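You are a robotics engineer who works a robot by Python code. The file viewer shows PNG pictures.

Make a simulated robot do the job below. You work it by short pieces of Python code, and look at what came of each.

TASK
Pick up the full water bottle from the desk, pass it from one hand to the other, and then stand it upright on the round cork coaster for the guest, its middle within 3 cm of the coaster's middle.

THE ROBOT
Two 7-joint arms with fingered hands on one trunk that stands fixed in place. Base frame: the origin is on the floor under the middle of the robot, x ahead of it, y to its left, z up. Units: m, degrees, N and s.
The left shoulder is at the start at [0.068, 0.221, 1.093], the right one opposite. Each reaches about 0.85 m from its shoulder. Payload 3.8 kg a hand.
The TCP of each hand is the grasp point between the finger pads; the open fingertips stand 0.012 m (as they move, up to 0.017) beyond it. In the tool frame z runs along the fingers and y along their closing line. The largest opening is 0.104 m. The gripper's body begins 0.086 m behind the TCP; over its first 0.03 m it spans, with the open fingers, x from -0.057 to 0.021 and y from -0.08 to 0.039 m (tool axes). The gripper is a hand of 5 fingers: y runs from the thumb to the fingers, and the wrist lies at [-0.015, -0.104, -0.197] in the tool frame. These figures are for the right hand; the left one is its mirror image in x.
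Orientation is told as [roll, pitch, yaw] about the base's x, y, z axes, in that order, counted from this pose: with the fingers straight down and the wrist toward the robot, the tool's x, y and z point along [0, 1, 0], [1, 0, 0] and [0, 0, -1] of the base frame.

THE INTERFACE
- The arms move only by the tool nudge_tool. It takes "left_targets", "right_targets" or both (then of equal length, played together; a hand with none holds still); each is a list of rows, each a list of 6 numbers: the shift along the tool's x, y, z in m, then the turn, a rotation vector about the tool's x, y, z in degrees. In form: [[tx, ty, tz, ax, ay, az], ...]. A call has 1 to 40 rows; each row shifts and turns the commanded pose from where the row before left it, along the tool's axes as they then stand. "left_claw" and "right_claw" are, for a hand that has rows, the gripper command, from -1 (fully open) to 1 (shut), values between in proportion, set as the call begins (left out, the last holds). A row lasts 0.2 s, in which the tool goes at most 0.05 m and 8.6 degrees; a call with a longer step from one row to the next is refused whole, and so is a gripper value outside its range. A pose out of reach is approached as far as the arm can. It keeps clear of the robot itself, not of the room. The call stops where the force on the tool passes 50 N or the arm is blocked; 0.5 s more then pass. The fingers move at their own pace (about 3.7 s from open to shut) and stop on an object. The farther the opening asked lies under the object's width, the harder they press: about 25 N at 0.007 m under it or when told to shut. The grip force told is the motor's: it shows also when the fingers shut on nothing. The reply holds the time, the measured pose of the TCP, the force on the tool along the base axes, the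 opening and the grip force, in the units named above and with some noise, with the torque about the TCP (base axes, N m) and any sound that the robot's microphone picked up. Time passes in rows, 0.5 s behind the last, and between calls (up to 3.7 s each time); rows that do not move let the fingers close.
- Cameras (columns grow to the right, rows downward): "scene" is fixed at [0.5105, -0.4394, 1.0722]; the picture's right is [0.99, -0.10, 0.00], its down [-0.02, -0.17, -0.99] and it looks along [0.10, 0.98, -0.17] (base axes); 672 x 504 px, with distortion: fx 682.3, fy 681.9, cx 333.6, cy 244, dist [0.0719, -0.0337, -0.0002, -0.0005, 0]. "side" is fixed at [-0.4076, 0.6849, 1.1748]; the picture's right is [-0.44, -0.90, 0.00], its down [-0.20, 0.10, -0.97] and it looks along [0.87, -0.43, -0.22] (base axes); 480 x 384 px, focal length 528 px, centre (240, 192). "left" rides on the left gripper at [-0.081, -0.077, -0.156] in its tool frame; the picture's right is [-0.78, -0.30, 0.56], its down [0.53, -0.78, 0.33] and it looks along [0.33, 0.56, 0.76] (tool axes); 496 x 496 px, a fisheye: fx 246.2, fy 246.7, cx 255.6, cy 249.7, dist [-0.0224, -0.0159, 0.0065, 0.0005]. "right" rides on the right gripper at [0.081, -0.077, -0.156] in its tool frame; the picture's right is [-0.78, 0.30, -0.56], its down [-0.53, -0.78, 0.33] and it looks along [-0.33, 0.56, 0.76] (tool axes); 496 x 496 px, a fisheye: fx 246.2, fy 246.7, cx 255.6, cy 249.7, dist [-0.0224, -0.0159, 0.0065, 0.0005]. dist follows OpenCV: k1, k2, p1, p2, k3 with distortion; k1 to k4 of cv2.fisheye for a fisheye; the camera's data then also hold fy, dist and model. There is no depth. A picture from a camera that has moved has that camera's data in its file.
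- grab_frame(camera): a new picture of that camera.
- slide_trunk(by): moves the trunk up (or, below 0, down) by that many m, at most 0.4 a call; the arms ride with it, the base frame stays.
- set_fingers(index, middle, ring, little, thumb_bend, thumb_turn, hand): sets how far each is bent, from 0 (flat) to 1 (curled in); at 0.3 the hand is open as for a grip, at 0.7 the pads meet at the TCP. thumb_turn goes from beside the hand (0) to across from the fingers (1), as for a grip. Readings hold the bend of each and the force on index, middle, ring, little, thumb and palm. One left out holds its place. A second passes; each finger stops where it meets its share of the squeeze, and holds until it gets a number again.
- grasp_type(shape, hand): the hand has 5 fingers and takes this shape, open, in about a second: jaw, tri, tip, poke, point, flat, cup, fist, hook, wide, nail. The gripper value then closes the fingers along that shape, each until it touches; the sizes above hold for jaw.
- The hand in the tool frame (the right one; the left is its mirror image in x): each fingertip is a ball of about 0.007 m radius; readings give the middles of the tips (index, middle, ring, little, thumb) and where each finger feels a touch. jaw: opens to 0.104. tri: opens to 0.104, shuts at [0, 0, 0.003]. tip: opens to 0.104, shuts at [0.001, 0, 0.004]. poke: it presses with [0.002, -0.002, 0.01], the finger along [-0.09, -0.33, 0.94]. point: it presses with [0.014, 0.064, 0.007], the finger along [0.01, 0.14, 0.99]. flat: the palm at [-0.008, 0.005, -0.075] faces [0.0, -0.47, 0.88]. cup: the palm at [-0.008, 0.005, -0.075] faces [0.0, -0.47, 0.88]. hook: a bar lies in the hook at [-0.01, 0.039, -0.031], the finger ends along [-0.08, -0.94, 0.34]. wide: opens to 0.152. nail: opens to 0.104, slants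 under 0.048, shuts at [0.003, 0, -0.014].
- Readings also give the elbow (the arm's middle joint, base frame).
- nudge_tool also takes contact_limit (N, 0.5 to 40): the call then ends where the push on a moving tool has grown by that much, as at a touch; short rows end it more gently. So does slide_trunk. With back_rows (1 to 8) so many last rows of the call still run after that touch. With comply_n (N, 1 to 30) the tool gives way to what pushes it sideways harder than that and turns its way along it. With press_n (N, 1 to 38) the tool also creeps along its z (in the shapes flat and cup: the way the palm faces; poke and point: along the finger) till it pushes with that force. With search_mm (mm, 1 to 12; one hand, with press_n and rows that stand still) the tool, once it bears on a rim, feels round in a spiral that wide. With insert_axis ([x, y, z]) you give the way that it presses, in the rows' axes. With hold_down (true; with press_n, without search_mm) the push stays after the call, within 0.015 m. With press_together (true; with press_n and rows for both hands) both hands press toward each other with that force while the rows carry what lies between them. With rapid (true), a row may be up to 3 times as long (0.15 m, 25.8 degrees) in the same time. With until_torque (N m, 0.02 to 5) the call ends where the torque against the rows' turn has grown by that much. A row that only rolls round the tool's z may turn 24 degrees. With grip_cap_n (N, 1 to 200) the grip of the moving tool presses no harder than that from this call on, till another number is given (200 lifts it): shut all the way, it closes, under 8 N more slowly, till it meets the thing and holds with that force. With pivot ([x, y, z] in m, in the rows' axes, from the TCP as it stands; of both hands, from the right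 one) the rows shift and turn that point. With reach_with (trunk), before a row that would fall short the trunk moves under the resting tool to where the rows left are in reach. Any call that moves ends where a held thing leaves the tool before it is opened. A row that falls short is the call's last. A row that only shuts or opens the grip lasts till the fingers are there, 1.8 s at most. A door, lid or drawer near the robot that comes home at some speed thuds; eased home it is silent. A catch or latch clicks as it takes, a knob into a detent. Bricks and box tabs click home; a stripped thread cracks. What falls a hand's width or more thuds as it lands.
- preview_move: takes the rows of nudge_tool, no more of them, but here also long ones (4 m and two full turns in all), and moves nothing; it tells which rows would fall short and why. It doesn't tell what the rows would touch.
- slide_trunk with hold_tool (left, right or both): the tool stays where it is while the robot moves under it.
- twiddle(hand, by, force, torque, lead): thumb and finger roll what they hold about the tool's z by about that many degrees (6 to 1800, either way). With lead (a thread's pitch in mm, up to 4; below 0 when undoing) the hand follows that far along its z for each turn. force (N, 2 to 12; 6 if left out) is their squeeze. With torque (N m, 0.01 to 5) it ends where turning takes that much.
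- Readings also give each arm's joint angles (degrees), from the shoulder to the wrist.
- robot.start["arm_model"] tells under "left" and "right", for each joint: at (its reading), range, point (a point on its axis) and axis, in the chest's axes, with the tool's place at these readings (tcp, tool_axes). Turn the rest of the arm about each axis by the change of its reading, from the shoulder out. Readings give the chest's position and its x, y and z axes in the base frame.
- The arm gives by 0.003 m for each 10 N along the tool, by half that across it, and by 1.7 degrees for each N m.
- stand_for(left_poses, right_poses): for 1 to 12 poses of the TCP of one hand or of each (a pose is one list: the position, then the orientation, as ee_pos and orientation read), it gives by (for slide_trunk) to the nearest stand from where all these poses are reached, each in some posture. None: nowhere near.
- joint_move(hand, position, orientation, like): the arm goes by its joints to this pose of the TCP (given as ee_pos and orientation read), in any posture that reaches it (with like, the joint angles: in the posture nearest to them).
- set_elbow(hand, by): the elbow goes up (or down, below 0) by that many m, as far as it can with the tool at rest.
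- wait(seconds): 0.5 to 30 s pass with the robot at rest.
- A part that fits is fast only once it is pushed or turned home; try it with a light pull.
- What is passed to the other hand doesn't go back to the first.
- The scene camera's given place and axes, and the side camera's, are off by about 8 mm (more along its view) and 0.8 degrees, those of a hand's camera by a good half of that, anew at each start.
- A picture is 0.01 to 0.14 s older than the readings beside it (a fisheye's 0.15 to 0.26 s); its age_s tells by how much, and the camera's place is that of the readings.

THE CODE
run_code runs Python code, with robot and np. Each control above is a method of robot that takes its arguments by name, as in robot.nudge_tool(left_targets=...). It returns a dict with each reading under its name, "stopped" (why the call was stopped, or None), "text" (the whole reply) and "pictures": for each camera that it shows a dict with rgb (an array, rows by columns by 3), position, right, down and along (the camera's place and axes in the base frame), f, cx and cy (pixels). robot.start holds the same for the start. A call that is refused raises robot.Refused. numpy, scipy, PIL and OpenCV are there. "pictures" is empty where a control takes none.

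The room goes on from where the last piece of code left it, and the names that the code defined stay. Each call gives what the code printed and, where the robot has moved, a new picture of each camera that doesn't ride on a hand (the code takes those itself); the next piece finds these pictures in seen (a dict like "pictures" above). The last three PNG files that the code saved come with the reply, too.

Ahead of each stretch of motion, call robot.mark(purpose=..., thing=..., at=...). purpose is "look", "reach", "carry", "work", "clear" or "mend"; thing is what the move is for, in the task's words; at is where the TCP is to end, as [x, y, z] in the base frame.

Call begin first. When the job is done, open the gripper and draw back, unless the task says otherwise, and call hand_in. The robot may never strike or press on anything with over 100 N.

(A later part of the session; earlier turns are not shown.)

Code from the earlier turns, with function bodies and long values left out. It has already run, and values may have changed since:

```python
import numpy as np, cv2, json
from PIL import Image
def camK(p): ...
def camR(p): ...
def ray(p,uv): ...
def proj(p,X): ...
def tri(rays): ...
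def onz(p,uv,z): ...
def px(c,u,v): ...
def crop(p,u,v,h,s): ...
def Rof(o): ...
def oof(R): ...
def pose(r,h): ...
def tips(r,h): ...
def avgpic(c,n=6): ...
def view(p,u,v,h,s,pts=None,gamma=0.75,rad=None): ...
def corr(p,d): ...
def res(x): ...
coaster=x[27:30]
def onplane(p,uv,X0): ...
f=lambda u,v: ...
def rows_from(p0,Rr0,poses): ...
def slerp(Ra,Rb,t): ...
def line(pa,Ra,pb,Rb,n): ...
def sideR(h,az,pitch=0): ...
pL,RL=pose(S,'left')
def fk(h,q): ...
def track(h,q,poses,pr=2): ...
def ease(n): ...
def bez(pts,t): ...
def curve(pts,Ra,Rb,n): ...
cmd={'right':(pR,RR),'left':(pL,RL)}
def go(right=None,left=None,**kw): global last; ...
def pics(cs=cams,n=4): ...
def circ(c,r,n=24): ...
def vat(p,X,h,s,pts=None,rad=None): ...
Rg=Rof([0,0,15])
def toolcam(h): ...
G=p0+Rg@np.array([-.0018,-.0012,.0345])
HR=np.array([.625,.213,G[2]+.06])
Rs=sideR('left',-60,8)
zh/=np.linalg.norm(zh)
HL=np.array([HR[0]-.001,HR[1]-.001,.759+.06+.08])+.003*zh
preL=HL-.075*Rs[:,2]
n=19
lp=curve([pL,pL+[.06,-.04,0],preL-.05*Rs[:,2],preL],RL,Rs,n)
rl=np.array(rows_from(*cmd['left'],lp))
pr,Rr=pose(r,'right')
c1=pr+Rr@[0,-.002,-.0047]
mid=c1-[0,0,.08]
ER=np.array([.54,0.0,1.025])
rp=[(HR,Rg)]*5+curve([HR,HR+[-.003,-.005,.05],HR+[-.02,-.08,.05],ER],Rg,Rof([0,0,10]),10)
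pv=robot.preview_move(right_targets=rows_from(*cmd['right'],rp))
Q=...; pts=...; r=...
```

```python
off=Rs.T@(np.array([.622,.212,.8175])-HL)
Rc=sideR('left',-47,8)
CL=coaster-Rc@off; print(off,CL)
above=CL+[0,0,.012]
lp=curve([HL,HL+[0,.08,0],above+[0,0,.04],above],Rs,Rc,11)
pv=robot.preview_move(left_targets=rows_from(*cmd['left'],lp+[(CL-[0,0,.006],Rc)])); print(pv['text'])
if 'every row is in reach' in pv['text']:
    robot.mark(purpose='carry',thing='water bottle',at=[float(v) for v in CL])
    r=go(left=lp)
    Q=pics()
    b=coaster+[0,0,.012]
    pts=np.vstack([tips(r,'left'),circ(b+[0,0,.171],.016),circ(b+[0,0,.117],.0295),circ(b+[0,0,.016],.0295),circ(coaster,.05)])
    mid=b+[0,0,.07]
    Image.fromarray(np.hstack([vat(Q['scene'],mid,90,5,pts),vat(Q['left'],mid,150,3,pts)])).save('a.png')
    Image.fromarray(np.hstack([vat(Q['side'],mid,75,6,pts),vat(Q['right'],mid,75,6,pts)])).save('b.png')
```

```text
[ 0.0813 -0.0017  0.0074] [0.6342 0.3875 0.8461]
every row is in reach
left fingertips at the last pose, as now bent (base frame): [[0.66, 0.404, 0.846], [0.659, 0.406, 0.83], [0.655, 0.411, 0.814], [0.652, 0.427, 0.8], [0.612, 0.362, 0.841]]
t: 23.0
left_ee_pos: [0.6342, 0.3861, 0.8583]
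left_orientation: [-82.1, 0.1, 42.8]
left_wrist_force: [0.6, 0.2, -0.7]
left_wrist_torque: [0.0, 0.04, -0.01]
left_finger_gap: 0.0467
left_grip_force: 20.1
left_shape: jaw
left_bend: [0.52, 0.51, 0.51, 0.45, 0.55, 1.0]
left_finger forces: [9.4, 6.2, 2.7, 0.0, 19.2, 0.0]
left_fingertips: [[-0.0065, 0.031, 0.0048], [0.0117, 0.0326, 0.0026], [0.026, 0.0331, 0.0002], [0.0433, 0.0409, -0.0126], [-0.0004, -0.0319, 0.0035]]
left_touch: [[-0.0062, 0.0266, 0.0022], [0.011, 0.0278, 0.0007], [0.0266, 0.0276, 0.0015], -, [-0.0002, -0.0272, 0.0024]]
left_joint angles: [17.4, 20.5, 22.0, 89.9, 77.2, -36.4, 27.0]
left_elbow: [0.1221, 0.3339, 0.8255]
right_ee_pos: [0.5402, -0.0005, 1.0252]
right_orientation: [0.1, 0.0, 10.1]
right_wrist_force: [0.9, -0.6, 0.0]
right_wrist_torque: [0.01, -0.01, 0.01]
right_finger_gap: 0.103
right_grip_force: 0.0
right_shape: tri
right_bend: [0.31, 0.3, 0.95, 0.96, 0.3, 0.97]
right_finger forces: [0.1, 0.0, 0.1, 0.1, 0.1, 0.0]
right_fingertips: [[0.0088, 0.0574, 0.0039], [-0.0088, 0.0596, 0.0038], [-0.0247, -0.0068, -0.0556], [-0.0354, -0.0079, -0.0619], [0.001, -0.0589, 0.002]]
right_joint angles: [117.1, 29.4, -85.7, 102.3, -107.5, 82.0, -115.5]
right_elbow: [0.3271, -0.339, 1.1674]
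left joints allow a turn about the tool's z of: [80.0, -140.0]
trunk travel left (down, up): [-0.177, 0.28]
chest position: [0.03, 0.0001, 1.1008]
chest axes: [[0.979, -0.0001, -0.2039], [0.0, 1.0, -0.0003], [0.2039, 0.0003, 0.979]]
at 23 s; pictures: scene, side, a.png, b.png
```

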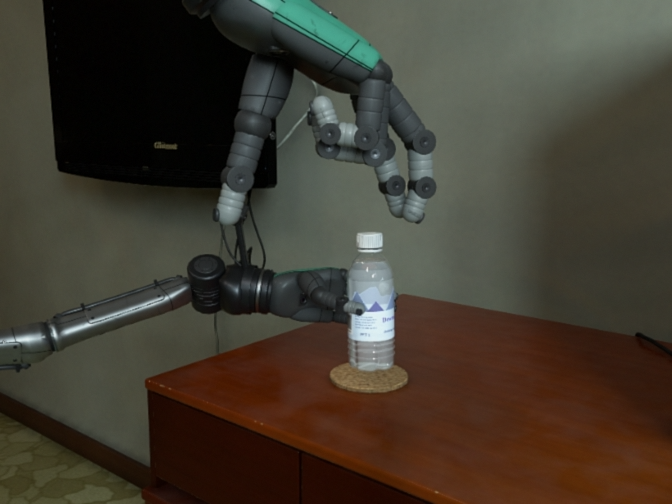

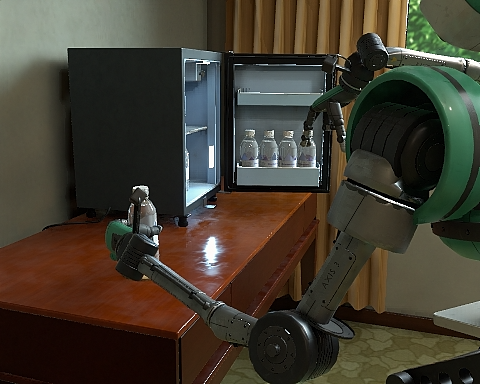

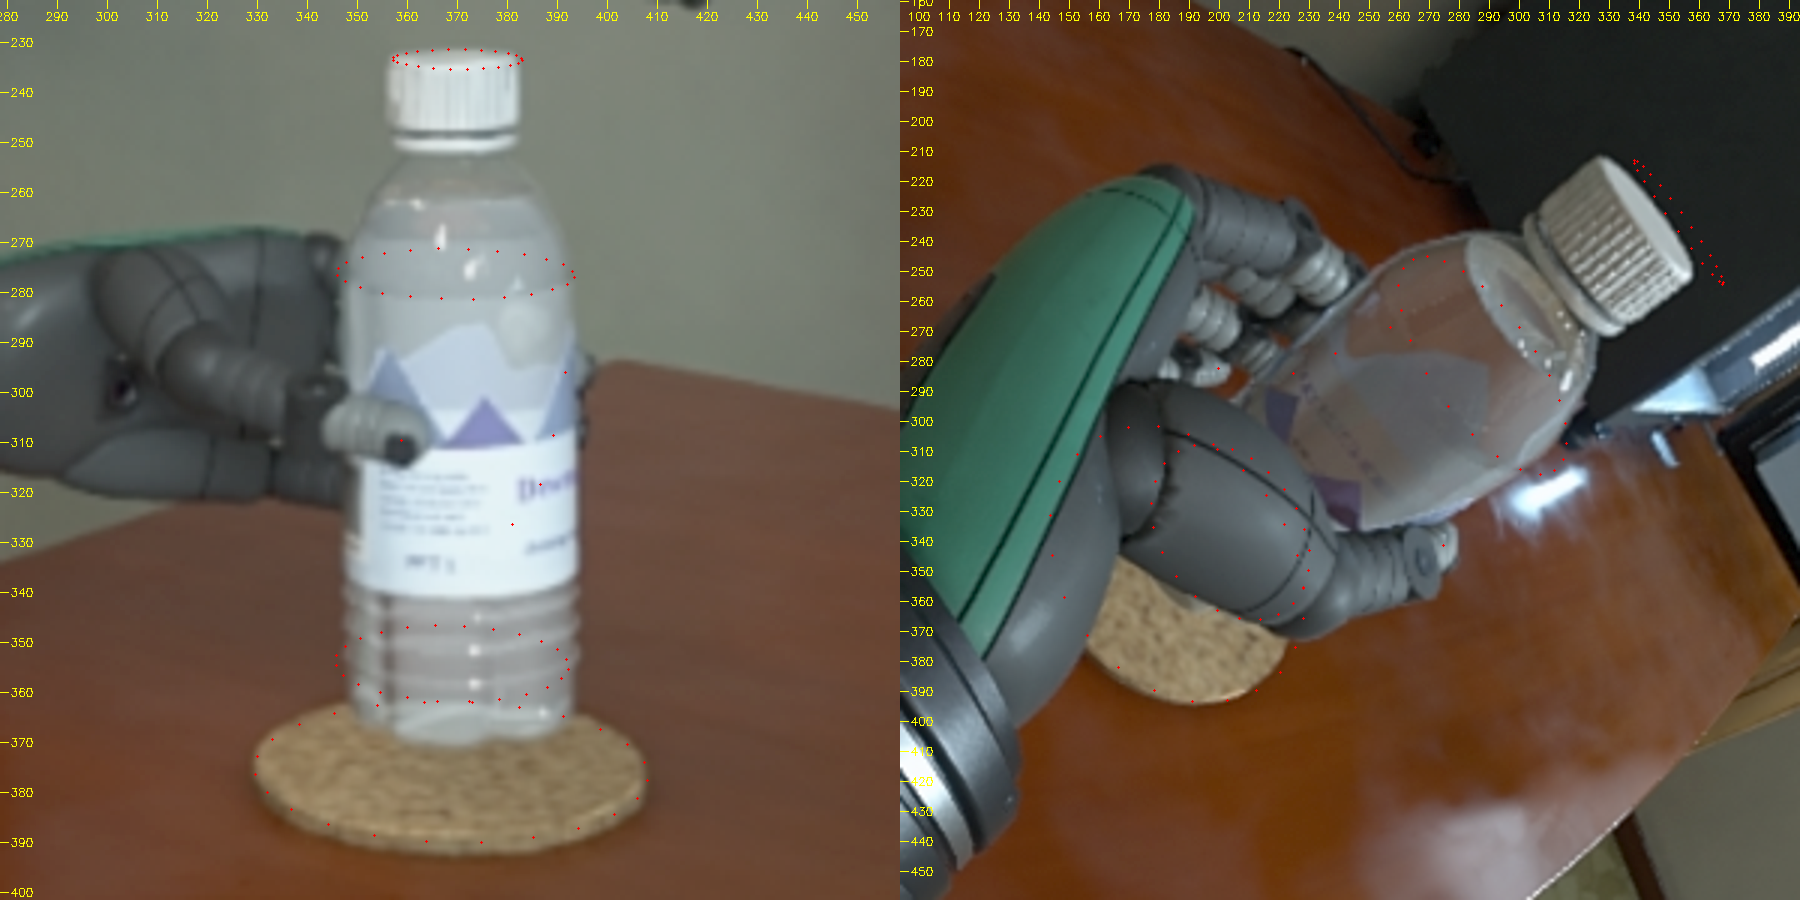

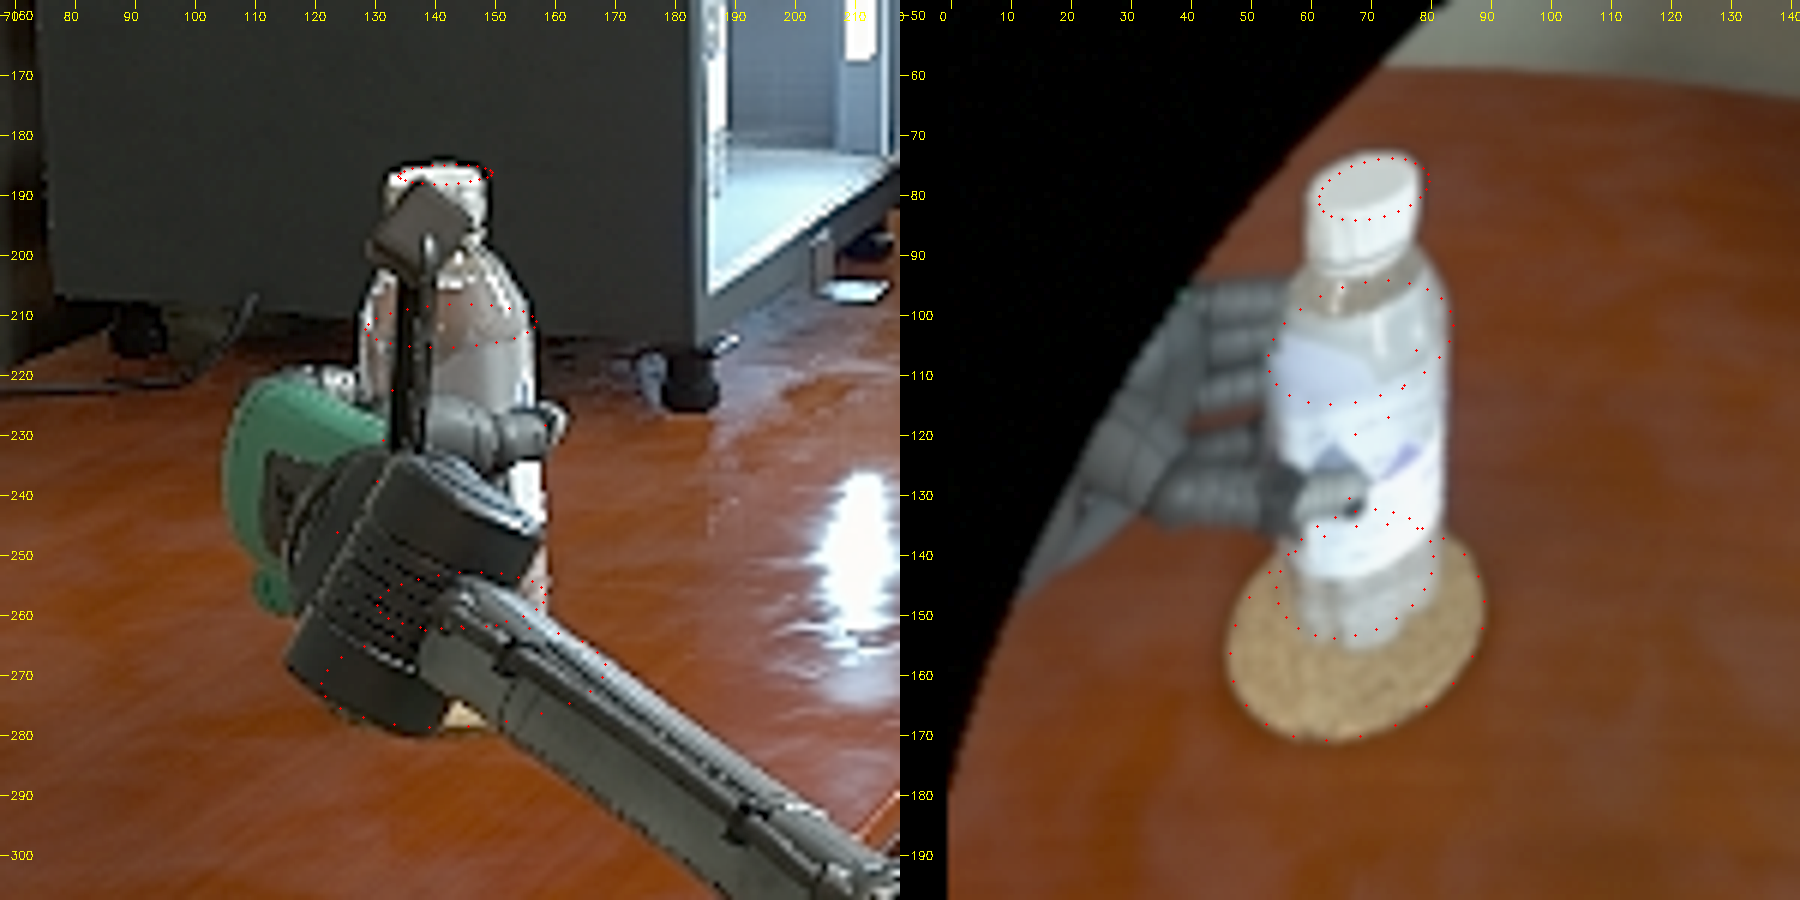

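```python
Rc2=sideR('left',-47,9.5)
lp=[(above-[0,0,.0022*k],slerp(Rc,Rc2,min(1,k/3))) for k in range(1,9)]
robot.mark(purpose='carry',thing='water bottle',at=[float(v) for v in CL])
r=go(left=lp,contact_limit=4)
Q=pics()
b=coaster
pts=np.vstack([tips(r,'left'),circ(b+[0,0,.171],.016),circ(b+[0,0,.117],.0295),circ(b+[0,0,.016],.0295),circ(coaster,.05)])
mid=b+[0,0,.08]
Image.fromarray(np.hstack([vat(Q['scene'],mid,90,5,pts),vat(Q['right'],mid,75,6,pts)])).save('a.png')
```

```text
t: 25.4
left_ee_pos: [0.6343, 0.3858, 0.8464]
left_orientation: [-80.6, -0.5, 42.8]
left_wrist_force: [1.7, -1.2, 2.3]
left_wrist_torque: [0.08, -0.08, 0.01]
left_finger_gap: 0.0467
left_grip_force: 19.8
left_shape: jaw
left_bend: [0.52, 0.51, 0.51, 0.45, 0.55, 1.0]
left_finger forces: [9.6, 6.4, 2.8, 0.0, 19.0, 0.0]
left_fingertips: [[-0.0065, 0.031, 0.0048], [0.0117, 0.0326, 0.0026], [0.026, 0.0331, 0.0002], [0.0433, 0.0409, -0.0126], [-0.0013, -0.0322, 0.0028]]
left_touch: [[-0.0057, 0.0278, 0.0012], [0.0116, 0.0277, 0.0024], [0.0265, 0.0279, 0.0013], -, [-0.0007, -0.0275, 0.0015]]
left_joint angles: [17.4, 20.4, 21.6, 88.5, 77.5, -35.9, 24.5]
left_elbow: [0.1215, 0.3303, 0.8288]
right_ee_pos: [0.5403, -0.0015, 1.0251]
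right_orientation: [0.2, 0.0, 10.1]
right_wrist_force: [0.8, -0.1, 0.2]
right_wrist_torque: [0.03, -0.02, 0.01]
right_finger_gap: 0.103
right_grip_force: 0.0
right_shape: tri
right_bend: [0.31, 0.3, 0.95, 0.96, 0.3, 0.97]
right_finger forces: [0.0, 0.0, 0.0, 0.1, 0.1, 0.0]
right_fingertips: [[0.0088, 0.0574, 0.0039], [-0.0088, 0.0596, 0.0038], [-0.0247, -0.0068, -0.0556], [-0.0354, -0.0079, -0.0619], [0.001, -0.0589, 0.002]]
right_joint angles: [117.1, 29.4, -85.7, 102.4, -107.5, 82.0, -115.6]
right_elbow: [0.3271, -0.339, 1.1674]
left joints allow a turn about the tool's z of: [80.0, -140.0]
trunk travel left (down, up): [-0.177, 0.279]
chest position: [0.0295, -0.0003, 1.1008]
chest axes: [[0.9791, 0.0001, -0.2033], [-0.0001, 1.0, 0.0001], [0.2033, -0.0001, 0.9791]]
stopped in row 8 (left hand): the force on the tool changed by as much as was asked; the commanded pose now lies on the row's line, as far along as the tool got
at 25 s; pictures: scene, side, a.png
```

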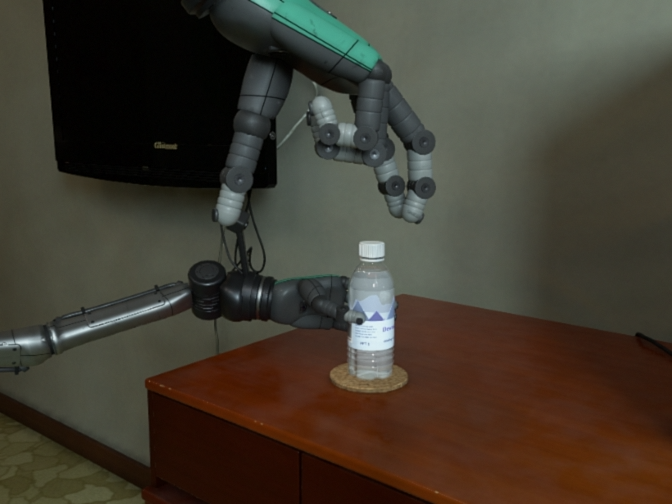

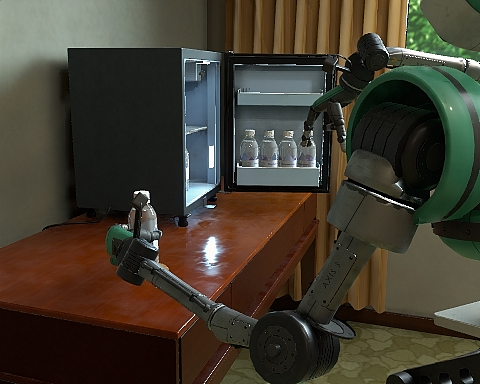

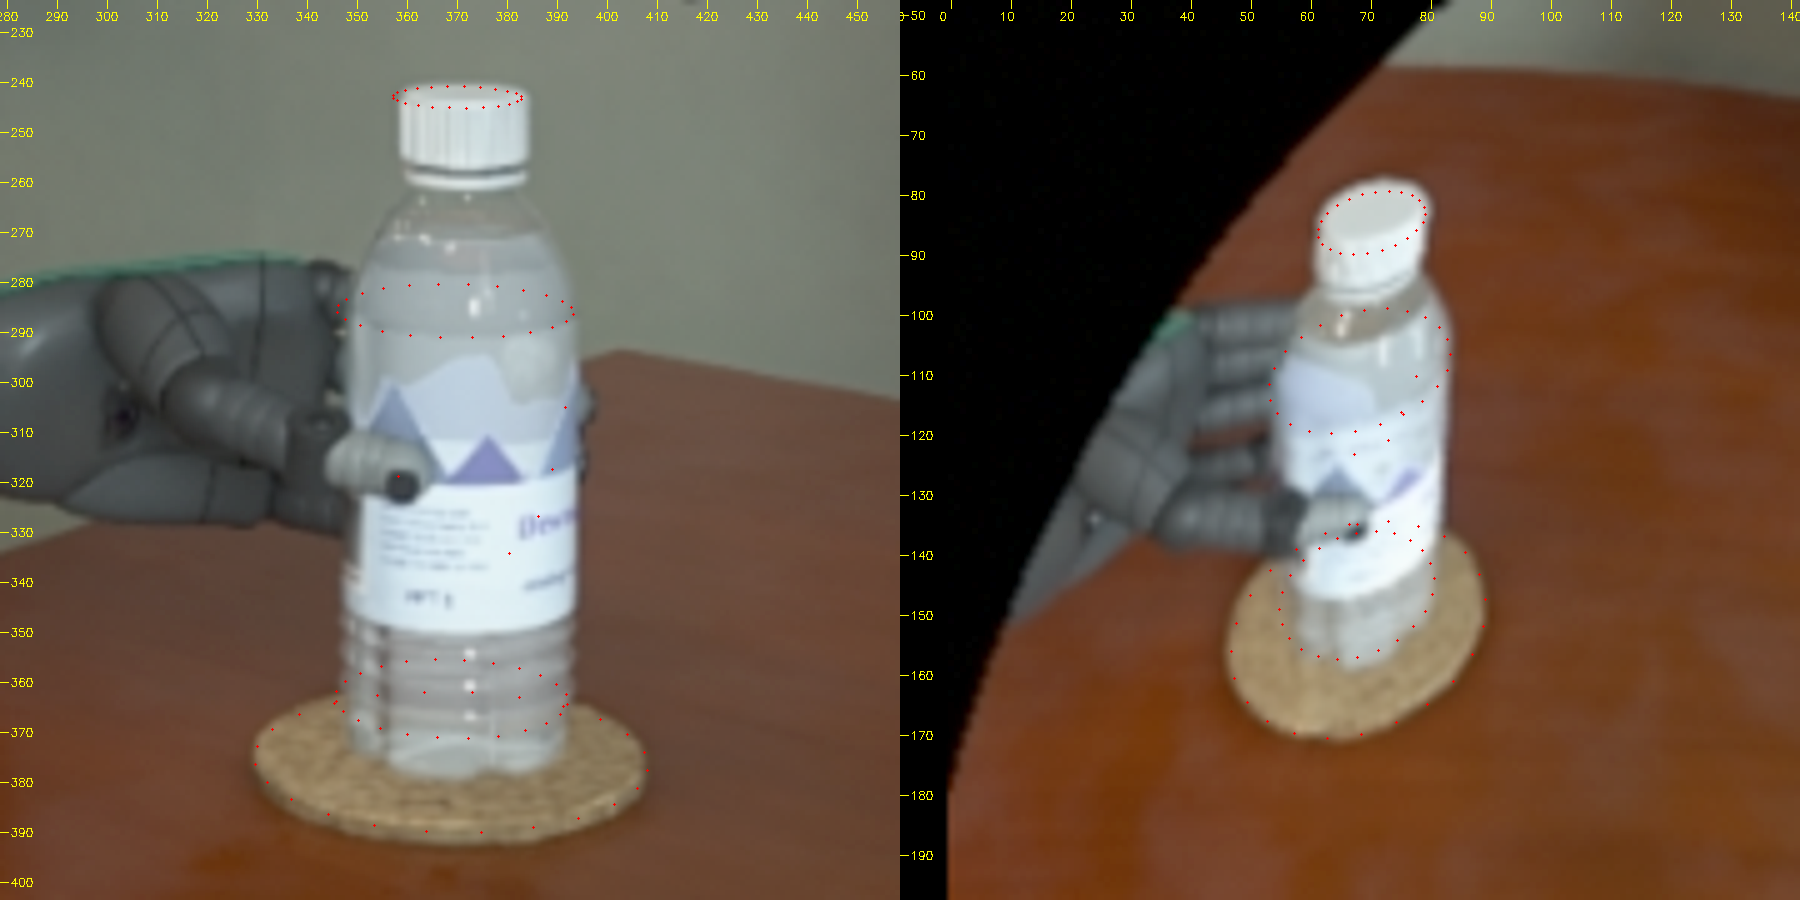

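```python
p0,Rl=cmd['left']; z=Rl[:,2]
EL=p0-.15*z+[-.015,-.01,.035]
lp=[(p0,Rl)]*7+curve([p0,p0-.1*z,EL],Rl,Rl,9)
pv=robot.preview_move(left_targets=rows_from(*cmd['left'],lp)); print(pv['text'])
if 'every row is in reach' in pv['text']:
    robot.mark(purpose='clear',thing='water bottle',at=[float(v) for v in EL])
    r=go(left=lp,left_claw=-1)
    Q=pics()
    pts=np.vstack([circ(b+[0,0,.171],.016),circ(b+[0,0,.117],.0295),circ(b+[0,0,.016],.0295),circ(coaster,.05)])
    Image.fromarray(np.hstack([vat(Q['scene'],mid,90,5,pts),vat(Q['left'],mid,90,5,pts)])).save('a.png')
    Image.fromarray(np.hstack([vat(Q['side'],mid,75,6,pts),vat(Q['right'],mid,75,6,pts)])).save('b.png')
```

```text
every row is in reach
left fingertips at the last pose, as now bent (base frame): [[0.544, 0.502, 0.91], [0.543, 0.506, 0.895], [0.54, 0.51, 0.878], [0.536, 0.527, 0.864], [0.497, 0.461, 0.905]]
t: 31.1
left_ee_pos: [0.5169, 0.4858, 0.9041]
left_orientation: [-80.5, -0.2, 42.6]
left_wrist_force: [0.7, -0.3, 0.6]
left_wrist_torque: [-0.01, 0.0, -0.01]
left_finger_gap: 0.1019
left_grip_force: 0.0
left_shape: jaw
left_bend: [0.3, 0.3, 0.3, 0.3, 0.3, 0.97]
left_finger forces: [0.0, 0.0, 0.0, 0.0, 0.0, 0.0]
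left_fingertips: [[-0.0056, 0.0593, 0.0033], [0.012, 0.0591, 0.0037], [0.0271, 0.0599, 0.0002], [0.0432, 0.0573, -0.0189], [-0.0004, -0.0603, 0.0014]]
left_joint angles: [2.2, 27.0, 42.5, 99.1, 90.5, -49.9, 26.0]
left_elbow: [0.0481, 0.3692, 0.8428]
right_ee_pos: [0.5404, -0.0014, 1.0252]
right_orientation: [0.1, 0.0, 10.1]
right_wrist_force: [-1.0, -0.2, -0.9]
right_wrist_torque: [0.04, -0.03, 0.0]
right_finger_gap: 0.103
right_grip_force: 0.1
right_shape: tri
right_bend: [0.31, 0.3, 0.95, 0.96, 0.3, 0.97]
right_finger forces: [0.0, 0.0, 0.0, 0.0, 0.0, 0.0]
right_fingertips: [[0.0088, 0.0574, 0.0039], [-0.0088, 0.0596, 0.0038], [-0.0247, -0.0068, -0.0556], [-0.0354, -0.0079, -0.0619], [0.001, -0.0589, 0.002]]
right_joint angles: [117.1, 29.4, -85.7, 102.4, -107.5, 82.0, -115.5]
right_elbow: [0.3271, -0.339, 1.1674]
left joints allow a turn about the tool's z of: [110.0, -150.0]
trunk travel left (down, up): [-0.177, 0.279]
chest position: [0.0296, -0.0001, 1.1008]
chest axes: [[0.9791, 0.0, -0.2035], [0.0, 1.0, -0.0001], [0.2035, 0.0001, 0.9791]]
at 31 s; pictures: scene, side, a.png, b.png
```

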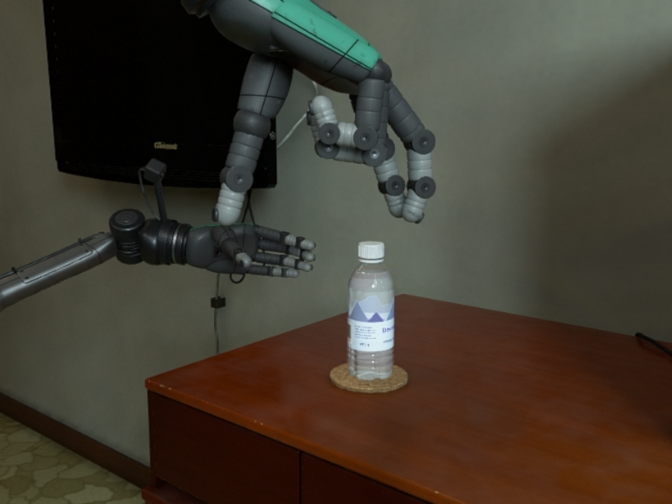

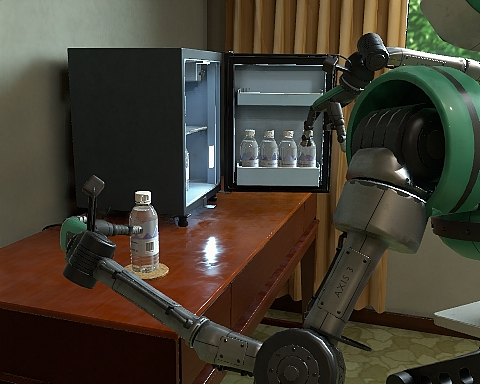

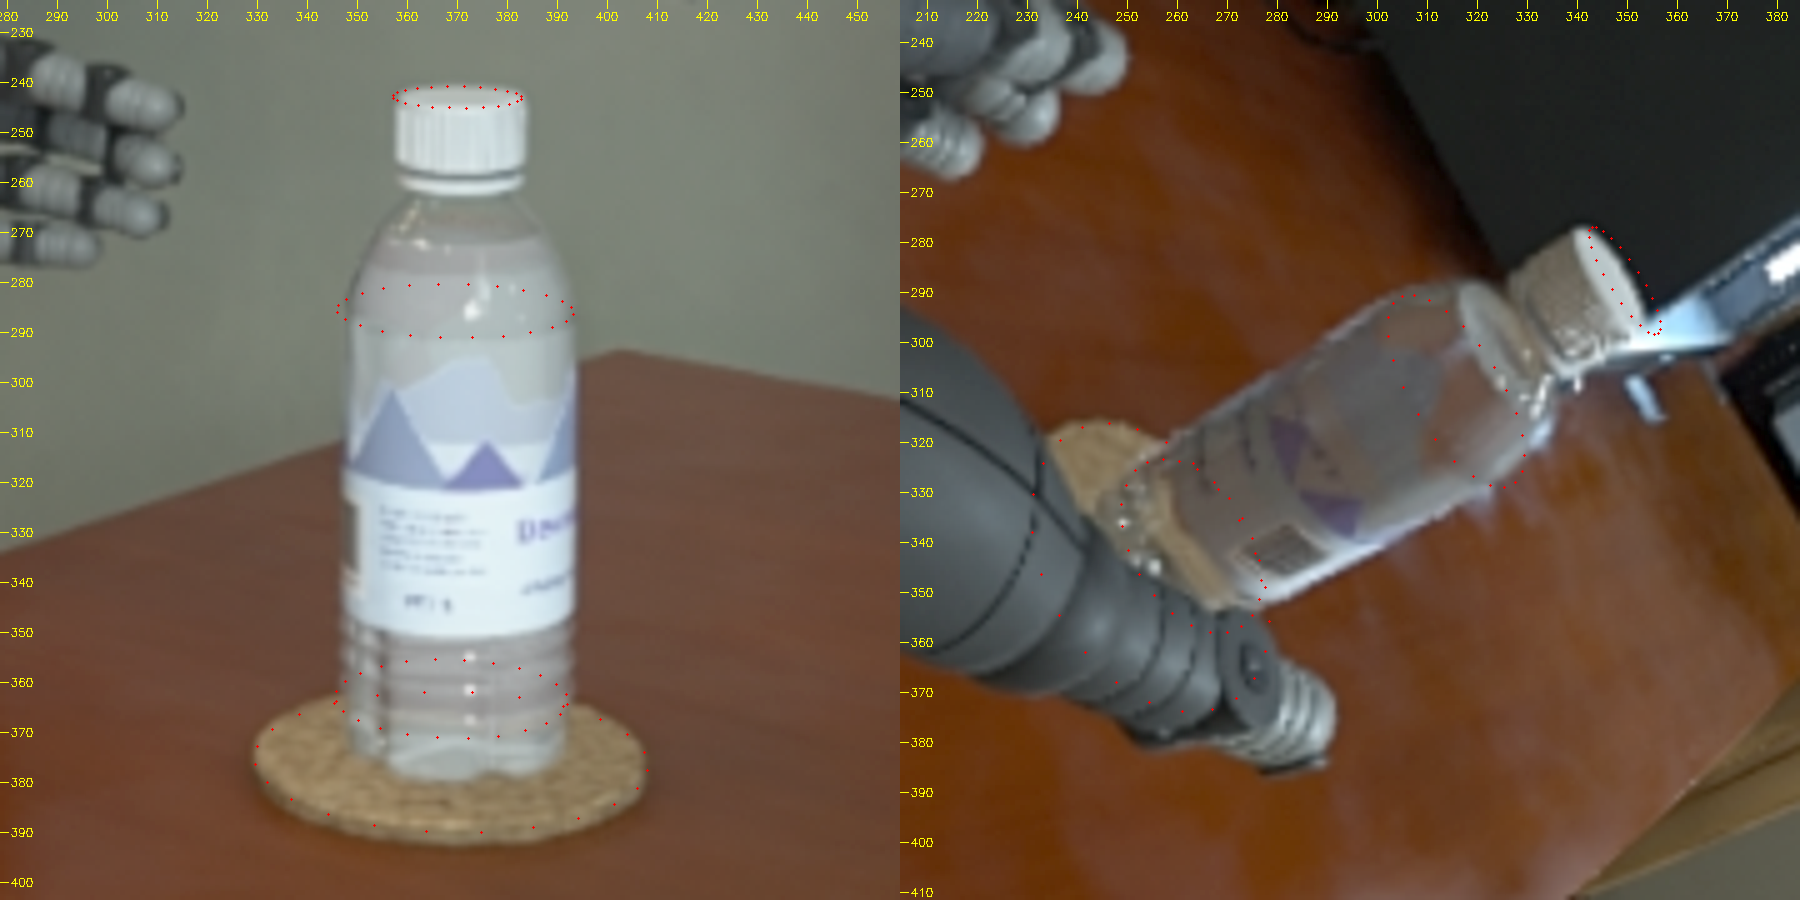

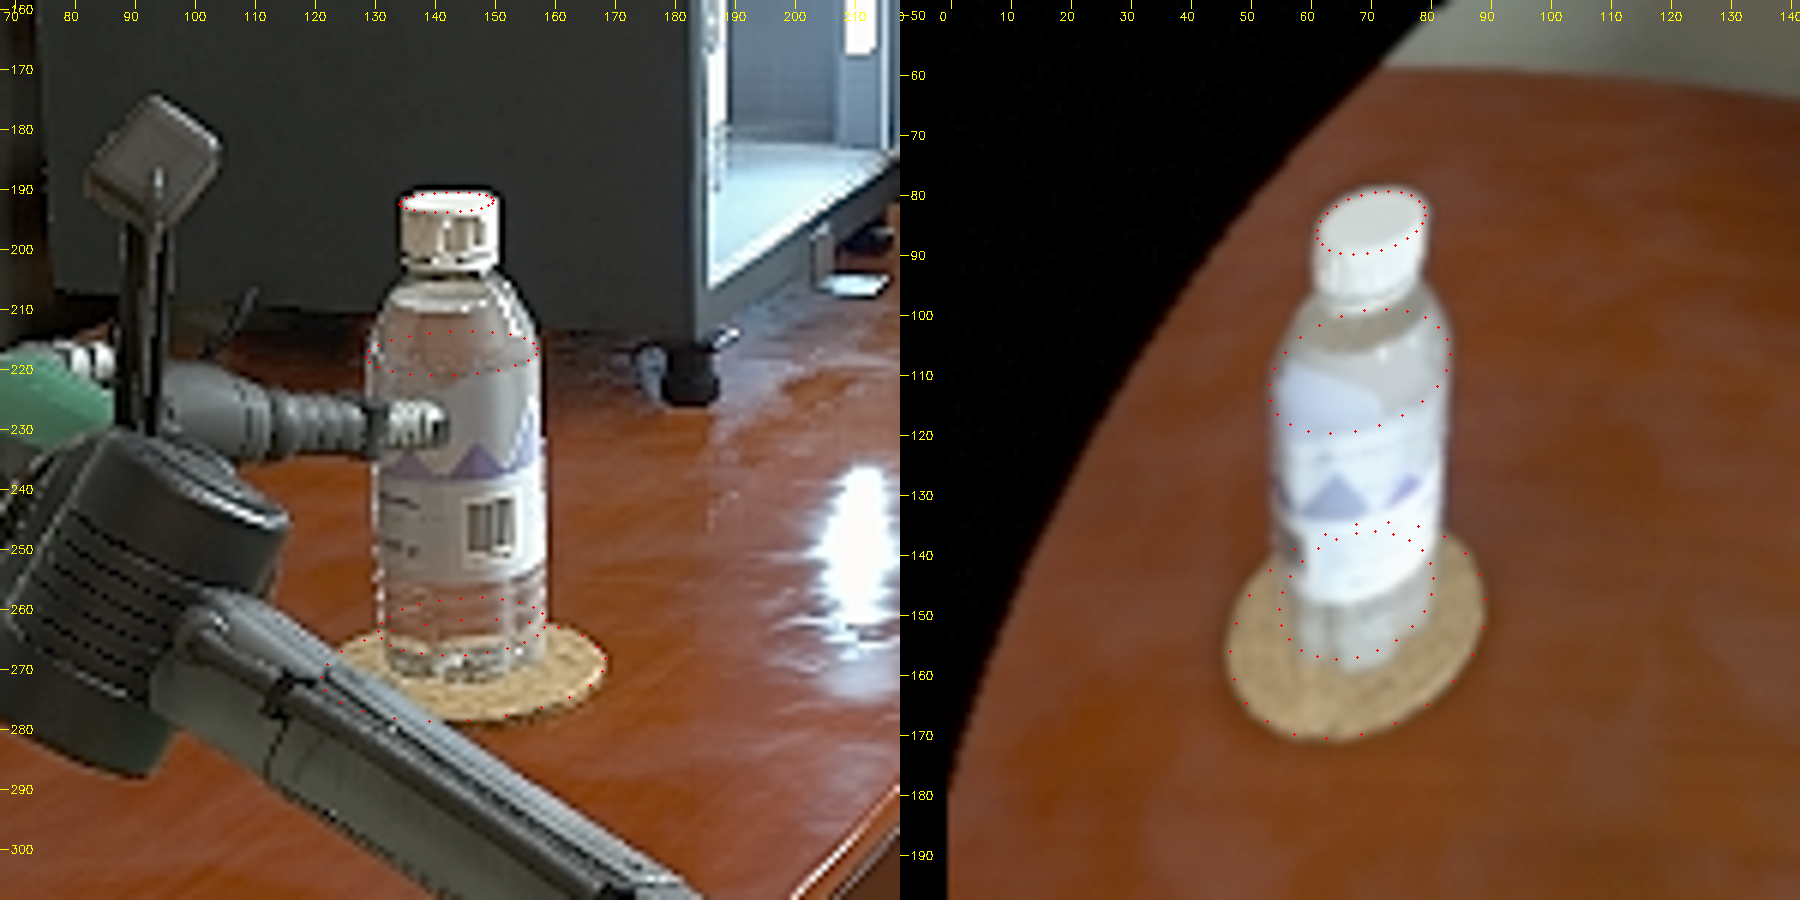

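Request:
hand_in()

```text
Handed in.
```

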